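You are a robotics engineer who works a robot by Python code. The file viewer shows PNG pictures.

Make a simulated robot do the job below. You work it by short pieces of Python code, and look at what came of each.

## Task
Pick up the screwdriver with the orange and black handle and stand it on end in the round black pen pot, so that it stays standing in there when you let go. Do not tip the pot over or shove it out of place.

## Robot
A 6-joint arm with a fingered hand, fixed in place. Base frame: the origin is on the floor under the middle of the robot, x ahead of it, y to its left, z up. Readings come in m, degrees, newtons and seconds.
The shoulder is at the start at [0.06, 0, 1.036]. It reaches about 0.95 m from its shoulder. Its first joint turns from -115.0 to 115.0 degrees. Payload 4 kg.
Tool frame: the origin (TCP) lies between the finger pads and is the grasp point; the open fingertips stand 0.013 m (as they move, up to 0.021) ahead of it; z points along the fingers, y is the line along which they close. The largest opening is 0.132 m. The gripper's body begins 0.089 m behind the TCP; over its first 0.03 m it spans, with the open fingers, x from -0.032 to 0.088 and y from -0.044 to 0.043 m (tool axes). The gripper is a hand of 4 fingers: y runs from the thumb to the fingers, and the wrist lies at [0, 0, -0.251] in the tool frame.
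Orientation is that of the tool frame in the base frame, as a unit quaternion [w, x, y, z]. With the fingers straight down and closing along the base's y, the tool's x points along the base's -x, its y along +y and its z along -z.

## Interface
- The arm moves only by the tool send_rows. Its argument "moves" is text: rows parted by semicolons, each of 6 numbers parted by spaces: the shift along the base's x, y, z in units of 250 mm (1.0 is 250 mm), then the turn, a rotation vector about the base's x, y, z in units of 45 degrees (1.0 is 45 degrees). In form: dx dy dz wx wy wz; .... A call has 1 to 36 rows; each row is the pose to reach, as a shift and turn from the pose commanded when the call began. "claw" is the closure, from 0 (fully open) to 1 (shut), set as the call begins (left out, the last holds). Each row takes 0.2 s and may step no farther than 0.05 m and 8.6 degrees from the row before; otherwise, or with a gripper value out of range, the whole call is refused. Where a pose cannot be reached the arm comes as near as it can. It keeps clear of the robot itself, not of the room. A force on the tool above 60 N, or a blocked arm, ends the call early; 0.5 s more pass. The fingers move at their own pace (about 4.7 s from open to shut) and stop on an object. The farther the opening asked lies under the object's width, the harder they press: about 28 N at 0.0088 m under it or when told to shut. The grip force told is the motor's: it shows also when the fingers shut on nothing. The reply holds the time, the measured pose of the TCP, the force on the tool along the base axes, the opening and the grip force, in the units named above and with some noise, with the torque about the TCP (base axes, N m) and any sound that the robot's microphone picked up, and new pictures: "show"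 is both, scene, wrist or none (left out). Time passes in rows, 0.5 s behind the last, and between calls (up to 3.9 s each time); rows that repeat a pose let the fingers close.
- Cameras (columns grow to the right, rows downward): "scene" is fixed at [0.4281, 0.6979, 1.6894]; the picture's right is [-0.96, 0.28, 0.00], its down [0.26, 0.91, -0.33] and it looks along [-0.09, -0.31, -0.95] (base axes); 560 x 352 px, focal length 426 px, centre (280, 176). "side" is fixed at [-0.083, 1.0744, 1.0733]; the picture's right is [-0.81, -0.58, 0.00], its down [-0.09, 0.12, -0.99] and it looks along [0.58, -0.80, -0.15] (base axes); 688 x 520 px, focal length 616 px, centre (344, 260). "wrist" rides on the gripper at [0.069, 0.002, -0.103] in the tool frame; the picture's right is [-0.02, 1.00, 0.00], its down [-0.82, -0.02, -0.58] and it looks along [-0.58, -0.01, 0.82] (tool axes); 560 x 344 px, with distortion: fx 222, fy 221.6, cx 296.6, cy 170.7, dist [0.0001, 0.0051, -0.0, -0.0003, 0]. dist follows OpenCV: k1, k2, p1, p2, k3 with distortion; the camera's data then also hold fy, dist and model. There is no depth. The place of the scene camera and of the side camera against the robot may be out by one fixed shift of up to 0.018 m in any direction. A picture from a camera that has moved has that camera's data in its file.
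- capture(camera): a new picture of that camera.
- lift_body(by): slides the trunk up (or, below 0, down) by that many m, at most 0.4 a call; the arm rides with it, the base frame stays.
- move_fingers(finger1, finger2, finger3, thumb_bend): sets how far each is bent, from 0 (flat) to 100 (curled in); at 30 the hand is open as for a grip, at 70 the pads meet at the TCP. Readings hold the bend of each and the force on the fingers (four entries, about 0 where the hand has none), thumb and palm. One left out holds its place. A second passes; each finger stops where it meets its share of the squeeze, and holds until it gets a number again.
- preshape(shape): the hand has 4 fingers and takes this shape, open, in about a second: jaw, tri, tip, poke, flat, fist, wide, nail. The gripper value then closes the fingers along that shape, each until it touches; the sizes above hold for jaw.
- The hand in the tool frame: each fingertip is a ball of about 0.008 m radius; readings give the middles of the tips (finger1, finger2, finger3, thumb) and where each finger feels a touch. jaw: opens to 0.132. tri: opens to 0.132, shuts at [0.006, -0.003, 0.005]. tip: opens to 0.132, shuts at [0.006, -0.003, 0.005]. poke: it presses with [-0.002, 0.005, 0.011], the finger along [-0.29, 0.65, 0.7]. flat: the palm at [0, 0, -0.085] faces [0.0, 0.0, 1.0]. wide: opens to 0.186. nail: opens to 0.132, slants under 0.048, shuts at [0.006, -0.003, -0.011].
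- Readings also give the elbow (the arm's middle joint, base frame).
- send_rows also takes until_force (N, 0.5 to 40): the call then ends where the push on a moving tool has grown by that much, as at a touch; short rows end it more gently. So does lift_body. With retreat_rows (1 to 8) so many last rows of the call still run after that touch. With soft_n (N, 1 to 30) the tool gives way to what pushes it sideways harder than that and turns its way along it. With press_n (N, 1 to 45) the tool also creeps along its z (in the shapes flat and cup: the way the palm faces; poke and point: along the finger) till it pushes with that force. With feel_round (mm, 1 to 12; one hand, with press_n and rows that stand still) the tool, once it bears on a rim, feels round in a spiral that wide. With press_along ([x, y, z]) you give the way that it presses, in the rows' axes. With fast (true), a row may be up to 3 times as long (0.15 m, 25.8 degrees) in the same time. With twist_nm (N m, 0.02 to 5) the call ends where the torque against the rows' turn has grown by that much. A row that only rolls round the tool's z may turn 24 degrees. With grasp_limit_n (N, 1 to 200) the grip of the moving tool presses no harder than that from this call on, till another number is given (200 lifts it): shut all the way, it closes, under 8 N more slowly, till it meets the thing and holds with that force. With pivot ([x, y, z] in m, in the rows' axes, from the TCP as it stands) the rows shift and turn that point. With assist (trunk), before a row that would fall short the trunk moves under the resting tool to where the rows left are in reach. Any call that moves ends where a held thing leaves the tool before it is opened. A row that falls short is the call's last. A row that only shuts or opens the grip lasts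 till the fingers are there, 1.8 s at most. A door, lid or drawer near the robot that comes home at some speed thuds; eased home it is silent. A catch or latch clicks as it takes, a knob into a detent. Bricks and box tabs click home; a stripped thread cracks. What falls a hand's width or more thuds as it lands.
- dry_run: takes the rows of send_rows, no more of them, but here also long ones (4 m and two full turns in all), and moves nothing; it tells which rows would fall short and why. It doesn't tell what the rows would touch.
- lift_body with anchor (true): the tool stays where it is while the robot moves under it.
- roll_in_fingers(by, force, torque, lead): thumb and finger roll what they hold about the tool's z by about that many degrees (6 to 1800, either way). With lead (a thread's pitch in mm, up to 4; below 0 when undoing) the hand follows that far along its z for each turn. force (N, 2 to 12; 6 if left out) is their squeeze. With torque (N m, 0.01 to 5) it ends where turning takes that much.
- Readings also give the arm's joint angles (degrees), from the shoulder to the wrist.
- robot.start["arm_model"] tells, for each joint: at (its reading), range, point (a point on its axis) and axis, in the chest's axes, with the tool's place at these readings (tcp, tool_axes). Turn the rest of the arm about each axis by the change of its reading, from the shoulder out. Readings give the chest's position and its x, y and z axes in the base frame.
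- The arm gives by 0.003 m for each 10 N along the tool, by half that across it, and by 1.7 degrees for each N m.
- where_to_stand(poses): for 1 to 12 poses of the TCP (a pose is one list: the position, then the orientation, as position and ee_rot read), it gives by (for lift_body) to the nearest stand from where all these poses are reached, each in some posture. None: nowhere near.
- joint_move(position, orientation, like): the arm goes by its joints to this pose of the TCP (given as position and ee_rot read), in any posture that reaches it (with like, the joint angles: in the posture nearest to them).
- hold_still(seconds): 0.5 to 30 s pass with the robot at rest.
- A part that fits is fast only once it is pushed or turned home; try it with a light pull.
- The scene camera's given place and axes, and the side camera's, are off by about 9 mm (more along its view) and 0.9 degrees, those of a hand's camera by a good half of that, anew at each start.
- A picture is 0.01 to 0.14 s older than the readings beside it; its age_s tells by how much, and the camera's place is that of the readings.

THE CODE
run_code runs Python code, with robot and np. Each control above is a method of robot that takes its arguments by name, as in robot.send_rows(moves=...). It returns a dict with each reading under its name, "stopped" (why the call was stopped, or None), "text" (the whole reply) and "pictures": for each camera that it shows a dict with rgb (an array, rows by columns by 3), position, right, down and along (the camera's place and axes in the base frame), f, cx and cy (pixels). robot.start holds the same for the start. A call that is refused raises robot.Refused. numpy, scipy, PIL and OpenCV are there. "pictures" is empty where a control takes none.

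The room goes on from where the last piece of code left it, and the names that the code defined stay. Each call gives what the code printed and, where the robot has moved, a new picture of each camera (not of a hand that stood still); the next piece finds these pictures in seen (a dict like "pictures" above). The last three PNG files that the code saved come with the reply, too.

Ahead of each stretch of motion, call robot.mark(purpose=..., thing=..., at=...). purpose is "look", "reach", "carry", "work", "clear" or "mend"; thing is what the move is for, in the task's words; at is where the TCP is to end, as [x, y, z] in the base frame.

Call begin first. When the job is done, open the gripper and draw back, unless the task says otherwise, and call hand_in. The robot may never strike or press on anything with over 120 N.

Request:
begin()

```text
The code runs in /workdir/runs/start0.
time_s: 0.0
position: [0.5264, 0.183, 1.0813]
ee_rot: [-0.001, 0.0, 1.0, 0.0]
ft_force: [-0.1, -0.5, -0.4]
wrist_torque: [-0.03, 0.0, 0.03]
gripper_width: 0.132
grip_force: 0.1
shape: jaw
bend: [30.0, 30.0, 30.0, 30.0]
finger forces: [0.0, 0.0, 0.0, 0.1, 0.1, 0.0]
fingertips: [[0.0186, 0.0738, 0.0058], [-0.019, 0.0733, 0.0046], [-0.0178, -0.0736, 0.0044], [0.0184, -0.0743, 0.0051]]
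joint angles: [-21.5, 25.5, 0.0, 79.0, 0.0, 75.5, -68.5]
elbow: [0.2449, 0.0739, 1.3714]
trunk travel left (down, up): [-0.743, 0.247]
chest position: [0.0005, 0.0015, 1.0357]
chest axes: [[1.0, 0.0004, 0.0], [-0.0004, 1.0, 0.0], [0.0, 0.0, 1.0]]
at 0 s; pictures: scene, wrist, side
```

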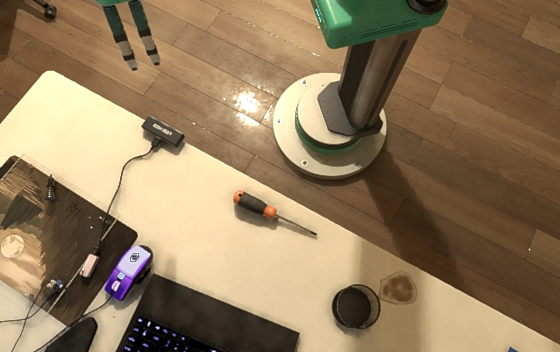

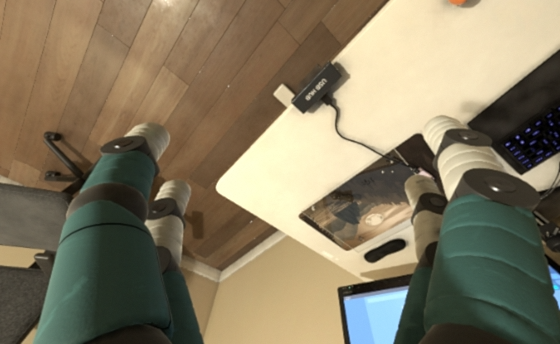

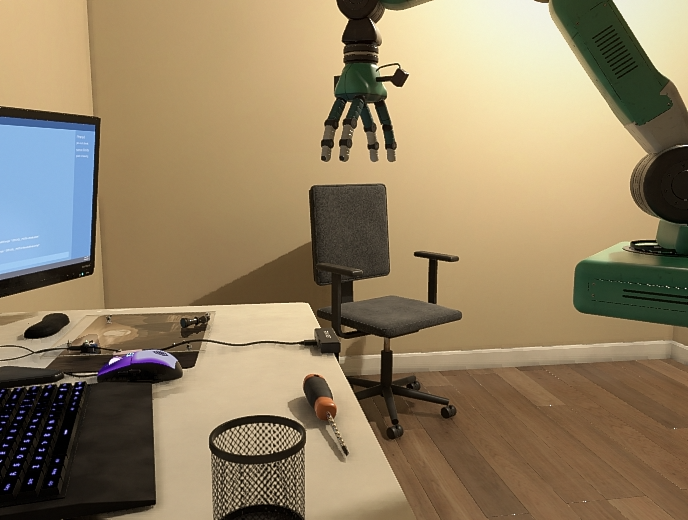

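```python
from PIL import Image
import json
s=robot.start
print(s.keys())
print(s['arm_model'])
for k,p in s['pictures'].items():
    print(k,{a:(b if a!='rgb' else b.shape) for a,b in p.items()})
def crop(p,box,sc,name):
    im=Image.fromarray(np.asarray(p['rgb']).astype(np.uint8)).crop(box)
    im=im.resize((im.width*sc,im.height*sc),Image.BICUBIC); im.save(name)
P=s['pictures']
crop(P['scene'],(220,170,420,345),6,'a.png')
crop(P['side'],(190,350,390,520),6,'b.png')
```

```text
dict_keys(['stopped', 'text', 'time_s', 'position', 'ee_rot', 'ft_force', 'wrist_torque', 'gripper_width', 'grip_force', 'shape', 'bend', 'finger forces', 'fingertips', 'joint angles', 'elbow', 'trunk travel left (down, up)', 'chest position', 'chest axes', 'pictures', 'arm_model'])
{'at': [-21.48, 25.49, 0.0, 79.03, -0.01, 75.48, -68.55], 'range': [[-112.0, 112.0], [-18.0, 155.0], [0.0, 0.0], [2.0, 147.0], [-164.0, 164.0], [-115.0, 115.0], [-172.0, 172.0]], 'point': [[0.06, 0.0, -0.1], [0.06, 0.0, 0.0], [0.1068, 0.0184, 0.1056], [0.2474, 0.0737, 0.3358], [0.3427, 0.1112, 0.3478], [0.5265, 0.1836, 0.2967], [0.5265, 0.1835, 0.2267]], 'axis': [[0.0, 0.0, -1.0], [-0.3661, 0.9306, 0.0], [0.0, 0.0, 0.0], [-0.3661, 0.9306, 0.0], [0.9008, 0.3544, -0.2507], [-0.3661, 0.9306, -0.0001], [0.0, -0.0001, -1.0]], 'slides': [False, False, False, False, False, False, False], 'tcp': [0.5265, 0.1835, 0.0453], 'tool_axes': [[-1.0, -0.0004, 0.0], [-0.0004, 1.0, -0.0001], [0.0, -0.0001, -1.0]]}
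scene {'position': array([0.4281, 0.6979, 1.6894]), 'right': array([-0.9608,  0.2771,  0.    ]), 'down': array([ 0.2619,  0.9081, -0.3266]), 'along': array([-0.0905, -0.3138, -0.9452]), 'f': 425.8, 'cx': 280.0, 'cy': 176.0, 'age_s': 0.123, 'rgb': (352, 560, 3)}
wrist {'position': array([0.4579, 0.1851, 1.1849]), 'right': array([ 2.410e-02,  9.997e-01, -9.000e-04]), 'down': array([ 0.817 , -0.0193,  0.5762]), 'along': array([ 0.5761, -0.0146, -0.8173]), 'f': 222.0, 'cx': 296.6, 'cy': 170.7, 'fy': 221.6, 'dist': array([ 0.0001,  0.0051, -0.    , -0.0003,  0.    ]), 'model': 'radial', 'age_s': 0.111, 'rgb': (344, 560, 3)}
side {'position': array([-0.083 ,  1.0744,  1.0733]), 'right': array([-0.8125, -0.5829,  0.    ]), 'down': array([-0.0894,  0.1247, -0.9882]), 'along': array([ 0.576 , -0.8029, -0.1534]), 'f': 615.7, 'cx': 344.0, 'cy': 260.0, 'age_s': 0.107, 'rgb': (520, 688, 3)}
at 0 s; pictures: a.png, b.png
```

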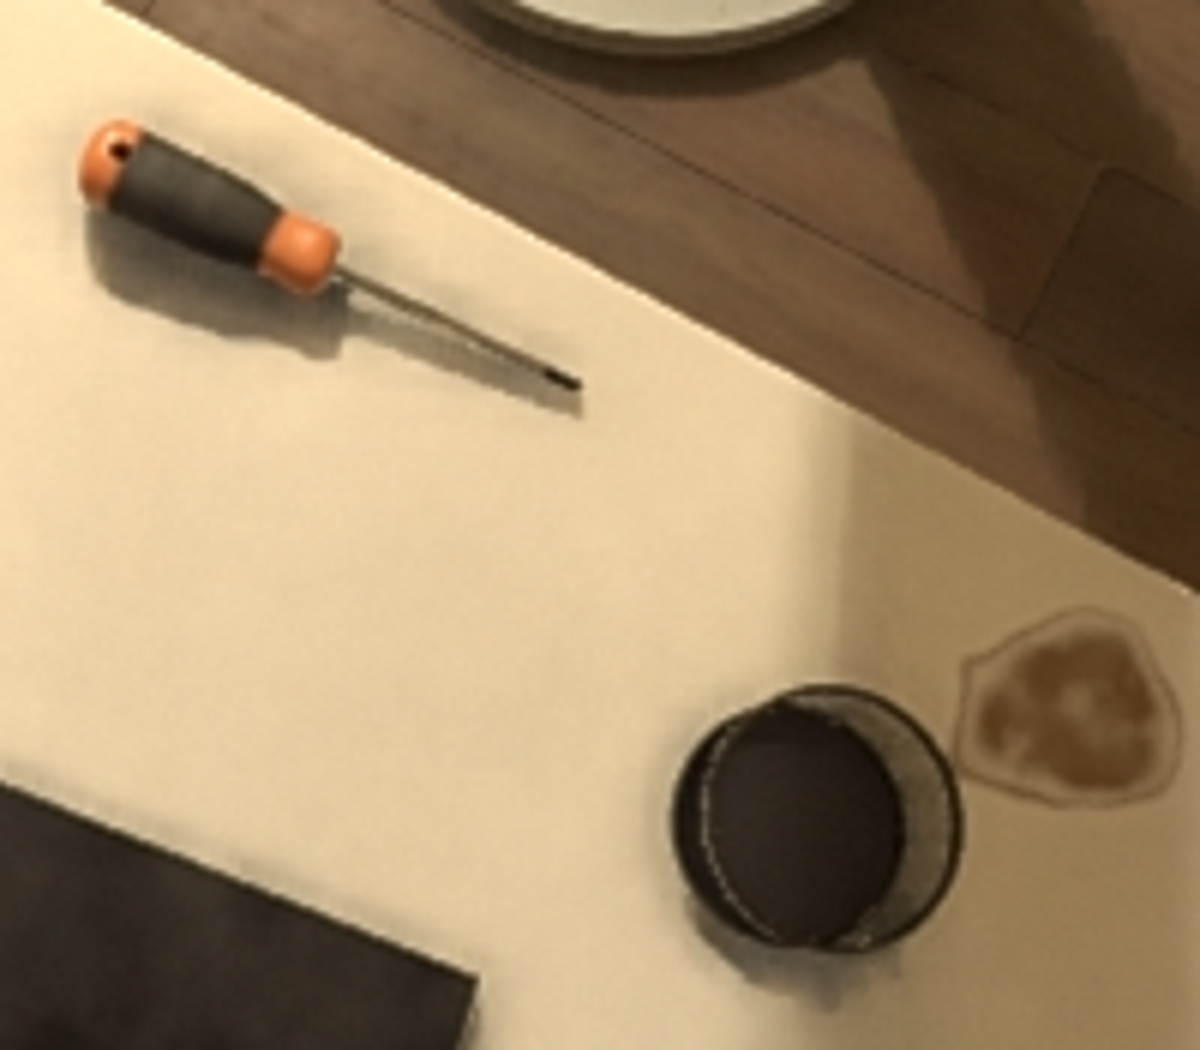

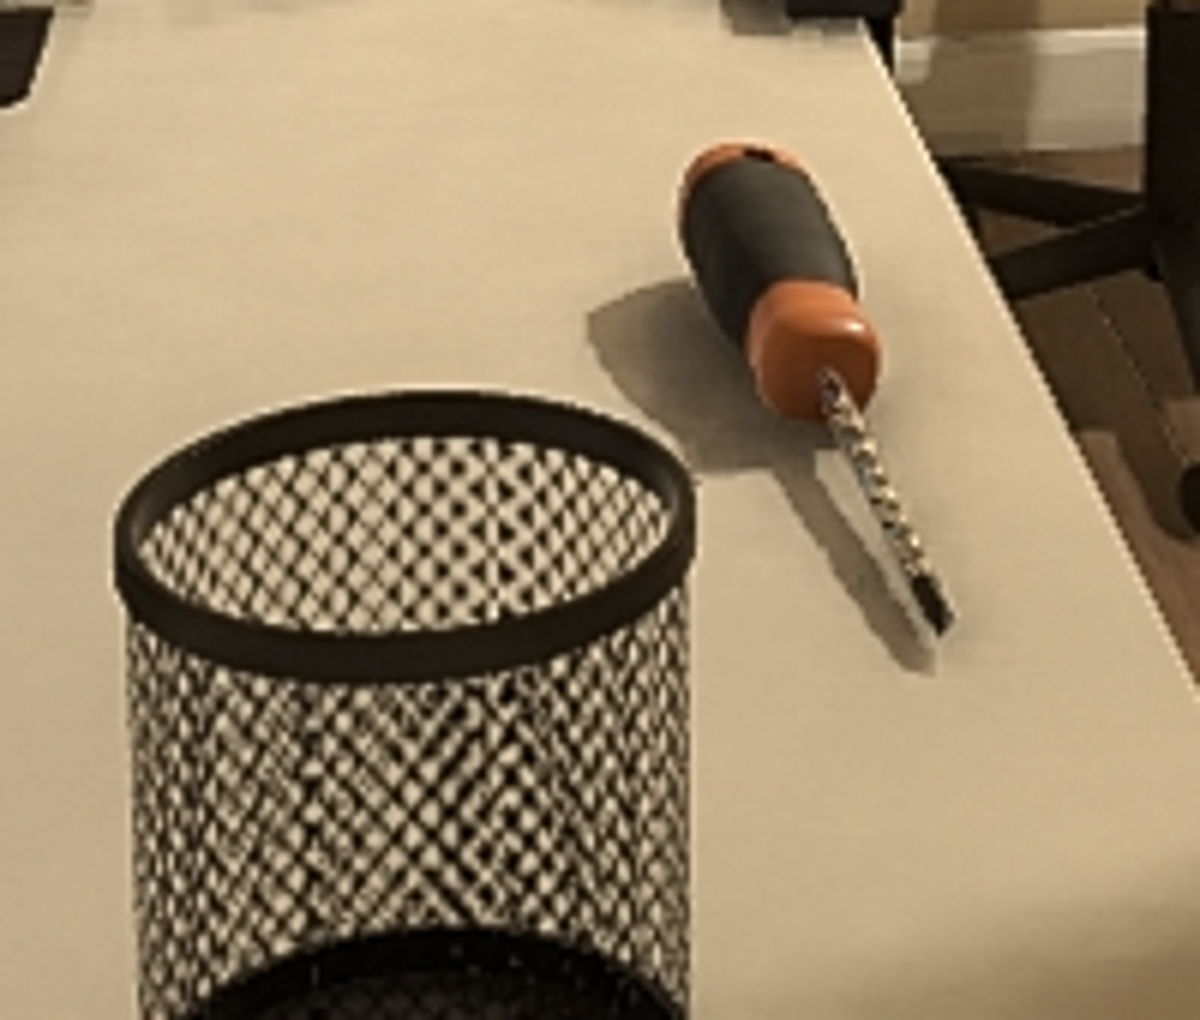

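```python
def ray(p,u,v):
    d=np.array(p['along'])+np.array(p['right'])*(u-p['cx'])/p['f']+np.array(p['down'])*(v-p['cy'])/p.get('fy',p['f'])
    return np.array(p['position']),d/np.linalg.norm(d)
def tri(*rs):
    A=np.zeros((3,3));b=np.zeros(3)
    for o,d in rs:
        M=np.eye(3)-np.outer(d,d);A+=M;b+=M@o
    x=np.linalg.solve(A,b)
    return x.round(4),[round(float(np.linalg.norm(np.cross(x-o,d))),4) for o,d in rs]
def proj(p,X):
    d=np.array(X)-np.array(p['position'])
    z=d@np.array(p['along'])
    return np.array([p['cx']+p['f']*(d@np.array(p['right']))/z,p['cy']+p.get('fy',p['f'])*(d@np.array(p['down']))/z]).T
def onz(p,u,v,z):
    o,d=ray(p,u,v);return o+d*(z-o[2])/d[2]
S,D,W=P['scene'],P['side'],P['wrist']
print('tip',tri(ray(S,317,234.3),ray(D,347.2,455)))
print('front',tri(ray(S,275.8,214.7),ray(D,328,413)))
print('hole',tri(ray(S,240,195),ray(D,316.3,375.8)))
print('rim',tri(ray(S,358.8,306.7),ray(D,257.5,435.8)))
from scipy.spatial.transform import Rotation as R
def Rq(q): return R.from_quat([q[1],q[2],q[3],q[0]])
tips=Rq(s['ee_rot']).apply(np.array(s['fingertips']))+np.array(s['position'])
print(tips); print(proj(S,tips)); print(proj(D,tips)); print(proj(W,tips))
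crop(S,(20,0,220,170),6,'a.png')
crop(D,(290,50,430,180),8,'b.png')
crop(W,(0,0,560,344),3,'c.png')
```

```text
tip (array([0.2963, 0.5403, 0.748 ]), [0.0005, 0.0005])
front (array([0.3733, 0.4739, 0.7567]), [0.0001, 0.0001])
hole (array([0.4393, 0.4133, 0.7758]), [0.0004, 0.0004])
rim (array([0.2739, 0.7095, 0.8401]), [0.0022, 0.0022])
[[0.50778844 0.2568     1.07553721]
 [0.54539076 0.2563     1.07666201]
 [0.54419116 0.1094     1.07686441]
 [0.50798984 0.1087     1.07623681]]
[[161.01930501  68.74332231]
 [138.4557117   73.52518274]
 [124.74133569   4.15068606]
 [145.02935401  -0.49490578]]
[[341.87646629 162.997154  ]
 [323.62540261 162.33983802]
 [372.686596   162.43877126]
 [389.66867198 162.75315692]]
[[434.98337982 125.95493264]
 [414.80179382 183.14297902]
 [179.30788775 186.16856138]
 [156.29319245 132.98925555]]
at 0 s; pictures: a.png, b.png, c.png
```

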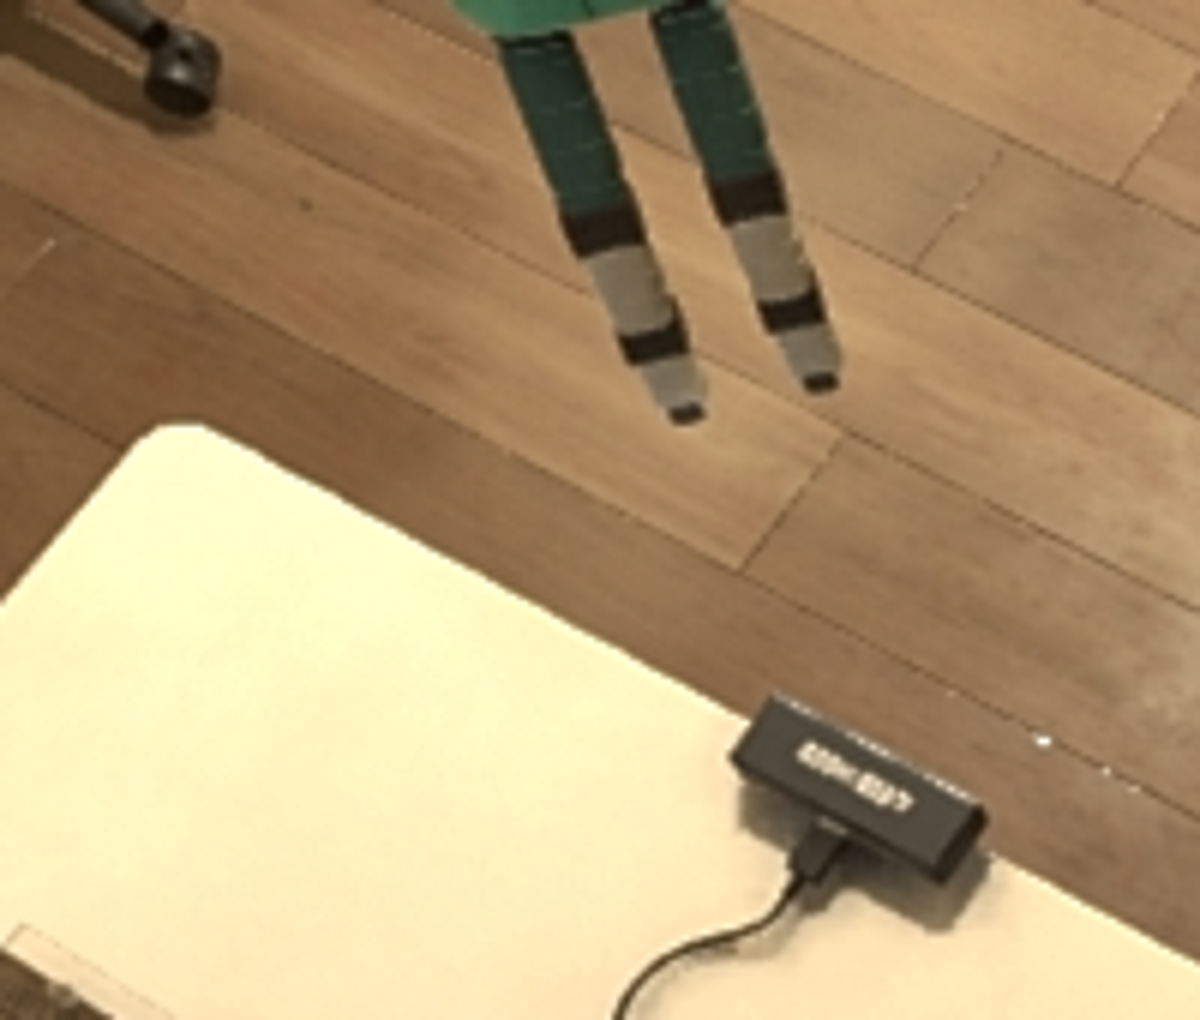

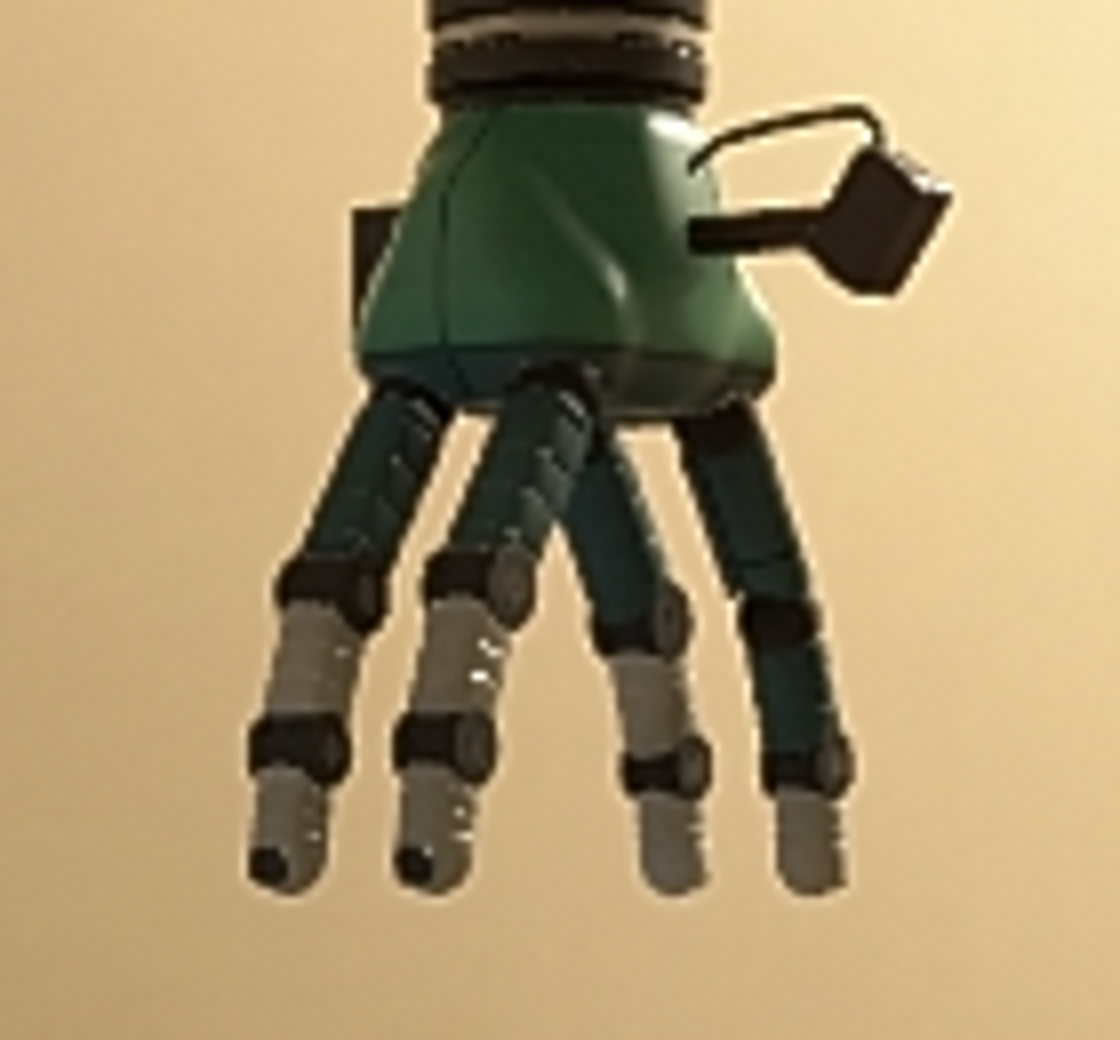

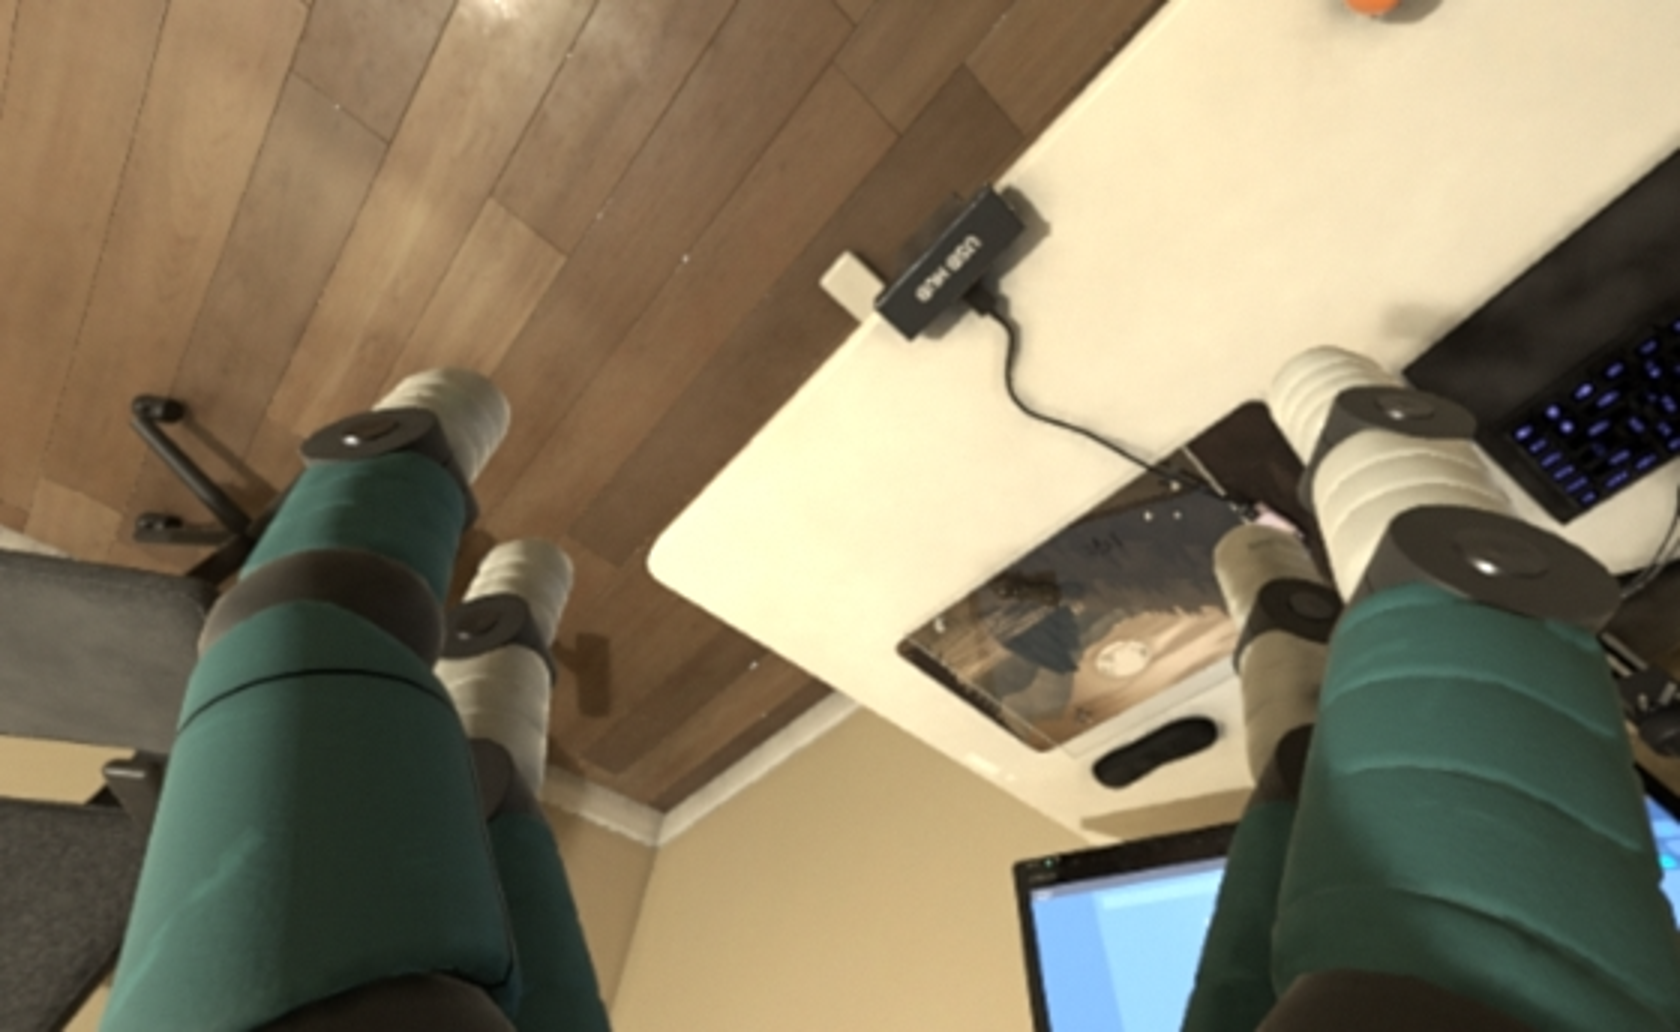

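```python
f1=tri(ray(S,155.8,60.5),ray(D,344.5,157.3)); f2=tri(ray(S,133.3,65.5),ray(D,326.2,157.3))
print(f1,f1[0]-tips[0]); print(f2,f2[0]-tips[1])
# mean of several pictures for less grain
def avg(cam,n=6):
    ps=[robot.capture(camera=cam)['pictures'][cam] for _ in range(n)]
    p=dict(ps[0]); p['rgb']=np.mean([np.asarray(q['rgb'],float) for q in ps],0); return p
S0=avg('scene');D0=avg('side');W0=avg('wrist')
def crop(p,box,sc,name,gamma=1.0,pts=None):
    a=np.asarray(p['rgb'],float); a=255*(a/255)**gamma
    im=Image.fromarray(a.clip(0,255).astype(np.uint8)).crop(box)
    im=im.resize((im.width*sc,im.height*sc),Image.BICUBIC)
    if pts is not None:
        from PIL import ImageDraw
        d=ImageDraw.Draw(im)
        for u,v in pts:
            x,y=(u-box[0])*sc,(v-box[1])*sc; d.ellipse([x-2,y-2,x+2,y+2],fill=(0,255,255))
    im.save(name)
crop(S0,(320,270,400,345),12,'a.png',0.6)
crop(D0,(200,400,320,520),8,'b.png',0.6)
crop(S0,(225,180,325,245),12,'c.png',0.8)
```

```text
(array([0.5115, 0.245 , 1.0847]), [0.0005, 0.0005]) [ 0.00371156 -0.0118      0.00916279]
(array([0.5491, 0.2447, 1.085 ]), [0.0003, 0.0003]) [ 0.00370924 -0.0116      0.00833799]
at 0 s; pictures: a.png, b.png, c.png
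```

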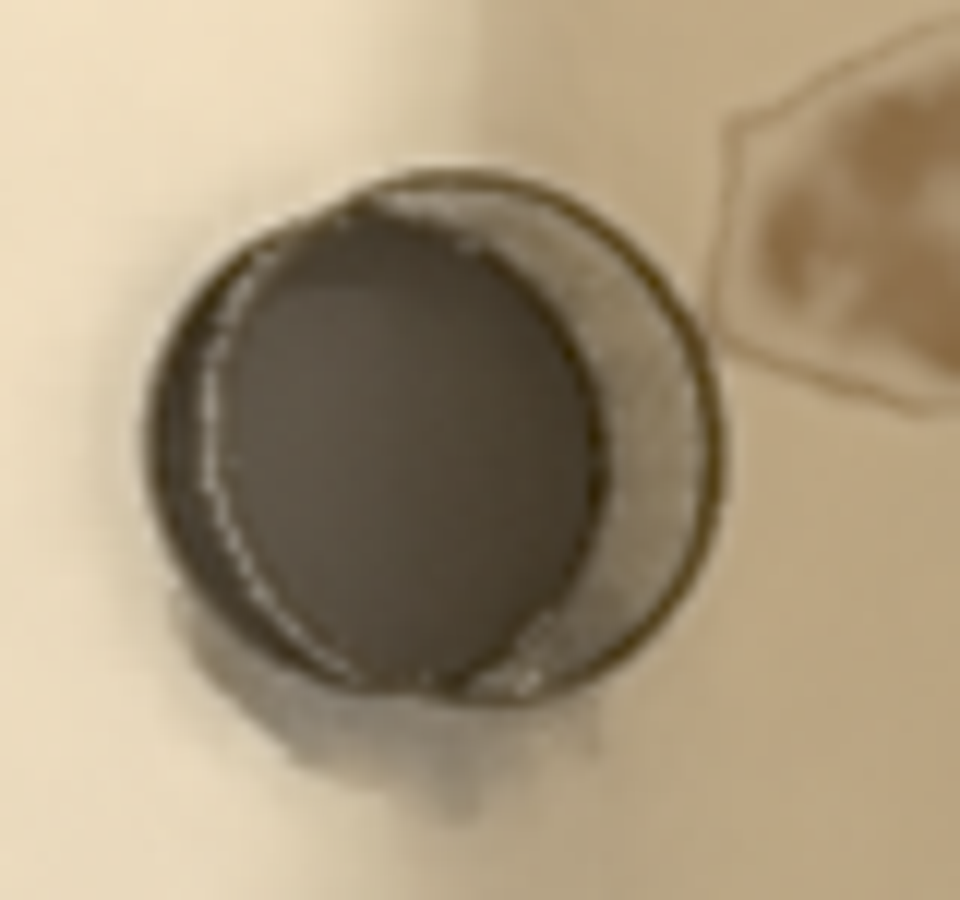

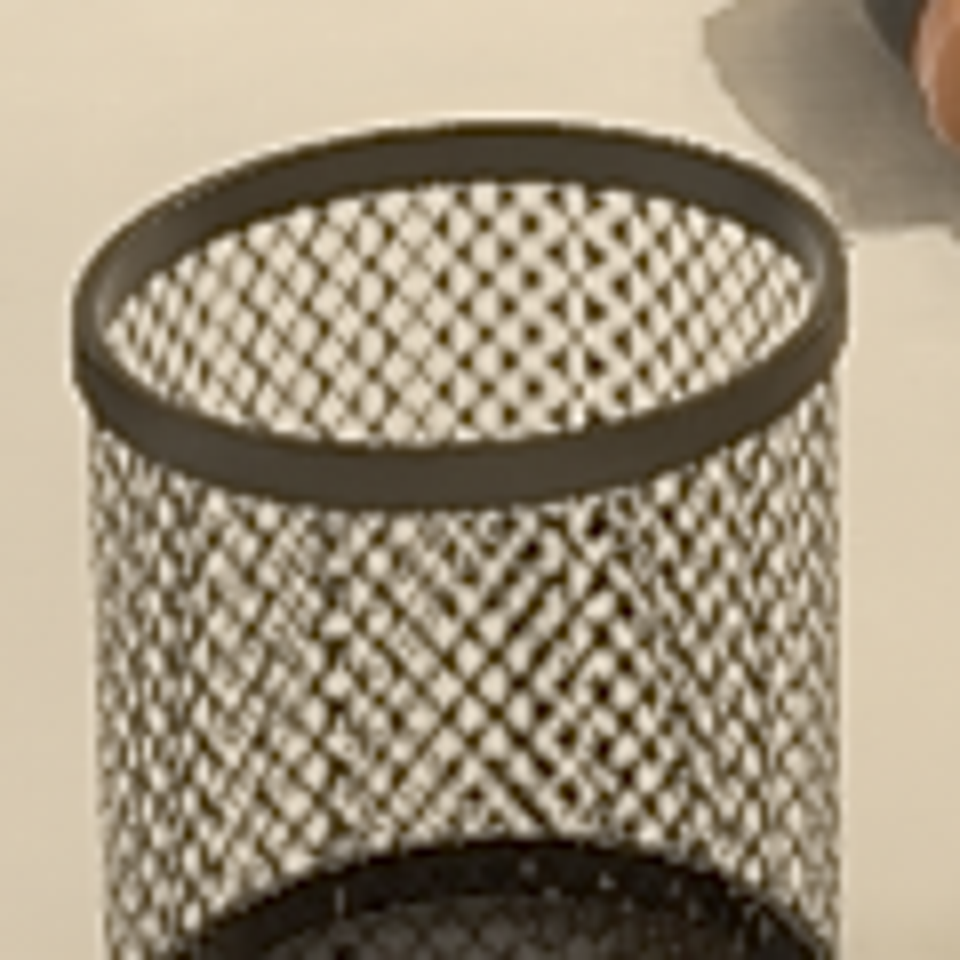

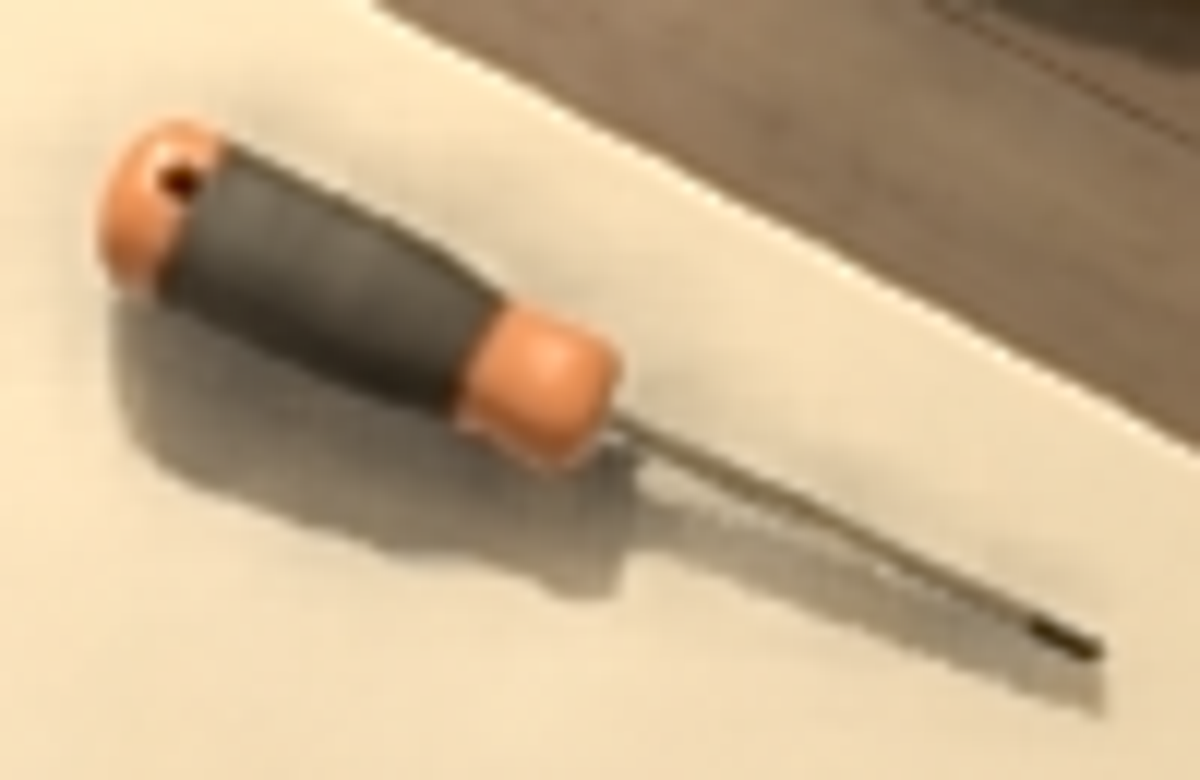

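```python
from scipy.optimize import least_squares
am=s['arm_model']; chest=np.array([0,0,1.036])
def fk(q,chest=chest,full=False):
    Rm=R.identity(); t=np.zeros(3); pts=[]
    for i in range(7):
        a=np.array(am['axis'][i]); p=np.array(am['point'][i]); pts.append(Rm.apply(p)+t+chest)
        if not a.any(): continue
        Ri=R.from_rotvec(a/np.linalg.norm(a)*np.radians(q[i]-am['at'][i]))
        t=t+Rm.apply(p-Ri.apply(p)); Rm=Rm*Ri
    out=(Rm.apply(am['tcp'])+t+chest, Rm*R.from_matrix(np.array(am['tool_axes']).T))
    return out+(np.array(pts),) if full else out
def ik(p,Rt,q0,chest=chest):
    def res(q):
        a,b=fk(q,chest); return np.r_[(a-p)*3,(b*Rt.inv()).as_rotvec(),1e-5*(q-q0)]
    r=least_squares(res,np.array(q0,float)); return r.x,np.linalg.norm(r.fun[:6])
off=np.array([-0.0037,0.0117,-0.0087])
print('shadow tip',tri(ray(S,225+1105/12,180+715/12),ray(D,190+932/6,350+672/6)))
butt=onz(S,225+108/12,180+188/12,0.760); tip=onz(S,317,234.5,0.748); front=onz(S,225+603/12,180+420/12,0.756)
print(butt,front,tip,np.linalg.norm(butt-front),np.linalg.norm(tip-front))
ax=(tip-butt); ax[2]=0; ax/=np.linalg.norm(ax); print(ax,np.degrees(np.arctan2(ax[1],ax[0])))
G=butt+ax*0.04+off; print('G',G)
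def frame(x,z):
    x=np.array(x,float);z=np.array(z,float);z/=np.linalg.norm(z);x=x-z*(x@z);x/=np.linalg.norm(x)
    return R.from_matrix(np.c_[x,np.cross(z,x),z])
Rg=frame(ax,[0,0,-1])
qg,e=ik(G,Rg,np.array(am['at'])); print(qg.round(1),e)
pot=np.array([0.2739,0.7095,0.8401])+off
from scipy.spatial.transform import Slerp
for az in [-42,-20,0,20,40,73]:
    Rp=frame([0,0,-1],[np.cos(np.radians(az)),np.sin(np.radians(az)),0])
    print('az',az,'turn',np.degrees((Rp*Rg.inv()).magnitude()).round())
    q=qg.copy(); sl=Slerp([0,1],R.concatenate([Rg,Rp]))
    A=G+[0,0,0.1];B=pot+[0,0,0.19]
    for t in np.linspace(0,1,9):
        q,e=ik(A+(B-A)*t,sl(t),q)
        if t in(0.5,1):print('  ',t,q.round(),round(e,4))
    q,e=ik(pot+[0,0,0.065],Rp,q);print('   in',q.round(),round(e,4),fk(q,full=True)[2][[3,5]].round(2).tolist())
```

```text
shadow tip (array([0.2967, 0.5486, 0.7421]), [0.0036, 0.0036])
[0.4526769  0.40581359 0.76      ] [0.37469298 0.47418184 0.756     ] [0.29687738 0.54105036 0.748     ] 0.1037868421605716 0.10291096823655177
[-0.75518383  0.65551307  0.        ] 139.04143518412994
G [0.41876954 0.44373412 0.7513    ]
[-51.1  58.1  -0.   82.3  -0.   39.6   2. ] 9.90445033281621e-07
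az -42 turn 90.0
   0.5 [-78.  78.  -0.  13. -41. 108.  22.] 0.0671
   1.0 [-91.  85.  -0.  13. -86. 117.   9.] 0.4985
   in [-91.  93.  -0.  13. -79. 114.  19.] 0.5242 [[0.05, 0.39, 0.98], [0.05, 0.69, 0.93]]
az -20 turn 92.0
   0.5 [-79.  67.   0.  38. -43.  90.  28.] 0.0
   1.0 [-93.  86.  -0.  13. -88. 103.   8.] 0.2771
   in [-93.  94.  -0.  13. -84. 101.  18.] 0.3055 [[0.04, 0.39, 0.97], [0.03, 0.68, 0.92]]
az 0 turn 97.0
   0.5 [-80.  57.   0.  61. -49.  72.  34.] 0.0
   1.0 [-93.  86.   0.  13. -90.  91.   8.] 0.0683
   in [-93.  95.  -0.  13. -89.  90.  18.] 0.0999 [[0.04, 0.38, 0.96], [0.02, 0.68, 0.9]]
az 20 turn 105.0
   0.5 [-80.  50.  -0.  77. -57.  58.  40.] 0.0
   1.0 [ -92.   65.    0.   60. -100.   76.   37.] 0.0
   in [ -92.   79.    0.   54. -102.   77.   44.] 0.0 [[0.04, 0.39, 1.07], [0.03, 0.64, 0.9]]
az 40 turn 115.0
   0.5 [-79.  44.   0.  90. -69.  44.  48.] 0.0
   1.0 [ -88.   55.    0.   86. -125.   65.   58.] 0.0
   in [ -88.   69.    0.   81. -128.   71.   67.] 0.0 [[0.07, 0.38, 1.14], [0.08, 0.56, 0.9]]
az 73 turn 135.0
   0.5 [ -74.   39.    0.  105. -107.   27.   77.] 0.0
   1.0 [ -74.   49.    0.  101. -179.   60.   89.] 0.0
   in [ -74.   65.    0.   97. -179.   71.   90.] 0.0 [[0.16, 0.35, 1.17], [0.2, 0.48, 0.9]]
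at 0 s; pictures: none, as the robot has not moved
```

```python
cmdp=np.array(s['position'],float); cmdR=Rq(s['ee_rot'])
def rows_from(poses):
    return '; '.join(' '.join('%.5f'%v for v in np.r_[(p-cmdp)/0.25,np.degrees((r*cmdR.inv()).as_rotvec())/45]) for p,r in poses)
def ease(n): return (1-np.cos(np.pi*np.arange(1,n+1)/n))/2
def bez(ctrl,t):
    c=[np.array(x,float) for x in ctrl]
    while len(c)>1: c=[a*(1-t)+b*t for a,b in zip(c[:-1],c[1:])]
    return c[0]
def send(poses,**k):
    global cmdp,cmdR,last
    last=robot.send_rows(moves=rows_from(poses),**k)
    if last['stopped']: cmdp=np.array(last['position'],float); cmdR=Rq(last['ee_rot'])
    else: cmdp,cmdR=np.array(poses[-1][0]),poses[-1][1]
    print(last['text']); return last
pre=G+[0,0,0.085]
sl=Slerp([0,1],R.concatenate([cmdR,Rg]))
poses=[(bez([cmdp,pre+[0.01,-0.03,0.13],pre],t),sl(min(t,1))) for t in ease(15)]
print(robot.dry_run(moves=rows_from(poses))['text'])
robot.mark(purpose='reach',thing='screwdriver with the orange and black handle',at=G.round(4).tolist())
r1=send(poses,claw=0.42)
```

```text
every row is in reach
fingertips at the last pose, as now bent (base frame): [[0.454, 0.512, 0.831], [0.481, 0.488, 0.831], [0.384, 0.377, 0.831], [0.357, 0.4, 0.831]]
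time_s: 3.5
position: [0.4196, 0.4445, 0.8345]
ee_rot: [0.003, 0.347, 0.938, 0.002]
ft_force: [-0.5, -0.3, -0.5]
wrist_torque: [-0.01, -0.02, 0.02]
gripper_width: 0.0753
grip_force: 0.0
shape: jaw
bend: [47.0, 47.0, 47.0, 47.0]
finger forces: [0.0, 0.0, 0.0, 0.0, 0.0, 0.0]
fingertips: [[0.0175, 0.0457, 0.0046], [-0.018, 0.0463, 0.0047], [-0.0182, -0.0458, 0.0046], [0.0176, -0.046, 0.0057]]
joint angles: [-51.1, 49.9, 0.0, 81.9, -0.3, 48.0, 2.0]
elbow: [0.2621, 0.2524, 1.2578]
joints allow a turn about the tool's z of: [170.0, -170.0]
trunk travel left (down, up): [-0.743, 0.247]
chest position: [0.0005, 0.0016, 1.0357]
chest axes: [[1.0, 0.0, -0.0001], [0.0, 1.0, -0.0001], [0.0001, 0.0001, 1.0]]
at 3 s; pictures: scene, wrist, side
```

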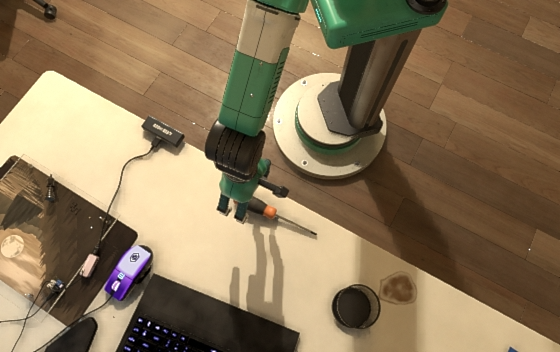

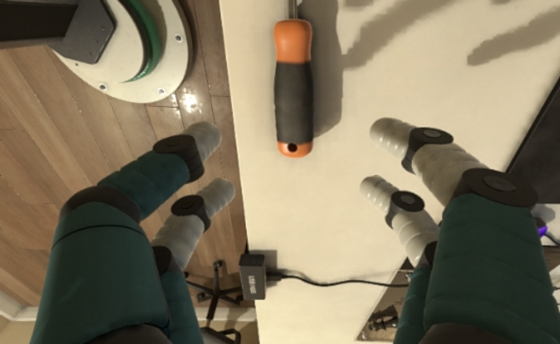

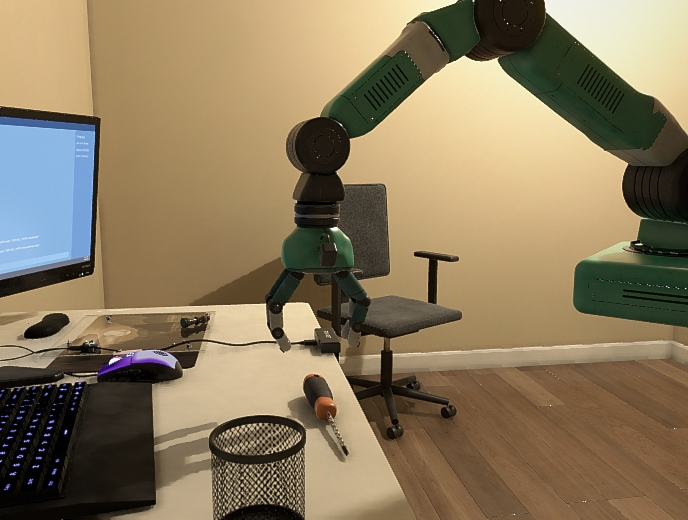

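```python
S1=avg('scene');D1=avg('side');W1=avg('wrist')
rs=[robot.capture(camera='wrist') for _ in range(3)]
print(rs[0].keys(), rs[0]['text'])
print({a:b for a,b in W1.items() if a!='rgb'})
tl=np.array([[0.018,0.046,0.005],[-0.018,0.046,0.005],[-0.018,-0.046,0.005],[0.018,-0.046,0.005]])
tips1=Rq(r1['ee_rot']).apply(tl)+np.array(r1['position'])
print(tips1,proj(S1,tips1),proj(D1,tips1),proj(W1,tips1),sep='\n')
crop(S1,(200,160,300,245),10,'a.png',0.7,proj(S1,tips1))
crop(D1,(255,290,385,430),8,'b.png',0.7,proj(D1,tips1))
crop(W1,(160,0,440,220),5,'c.png',0.9,proj(W1,tips1))
```

```text
dict_keys(['stopped', 'text', 'taken', 'pictures']) taken
{'position': array([0.3669, 0.4921, 0.9377]), 'right': array([0.6713, 0.7412, 0.0049]), 'down': array([ 0.601 , -0.5483,  0.5815]), 'along': array([ 0.4336, -0.3874, -0.8136]), 'f': 222.0, 'cx': 296.6, 'cy': 170.7, 'fy': 221.6, 'dist': array([ 0.0001,  0.0051, -0.    , -0.0003,  0.    ]), 'model': 'radial', 'age_s': 0.113}
[[0.43590516 0.49114789 0.82969212]
 [0.46323737 0.4677187  0.82984472]
 [0.40336498 0.3978688  0.82930814]
 [0.37603277 0.42129799 0.82915554]]
[[248.53482257 222.1720131 ]
 [232.88283333 215.08054487]
 [252.19859944 176.92224694]
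 [267.46989978 183.59573459]]
[[281.52881865 353.06582487]
 [277.82553539 345.18838231]
 [343.4123767  341.0204541 ]
 [349.75961333 348.51701821]]
[[381.30877282 131.66942262]
 [370.1984203  184.3326019 ]
 [224.08257453 187.34326285]
 [209.65590761 135.87899131]]
at 3 s; pictures: a.png, b.png, c.png
```

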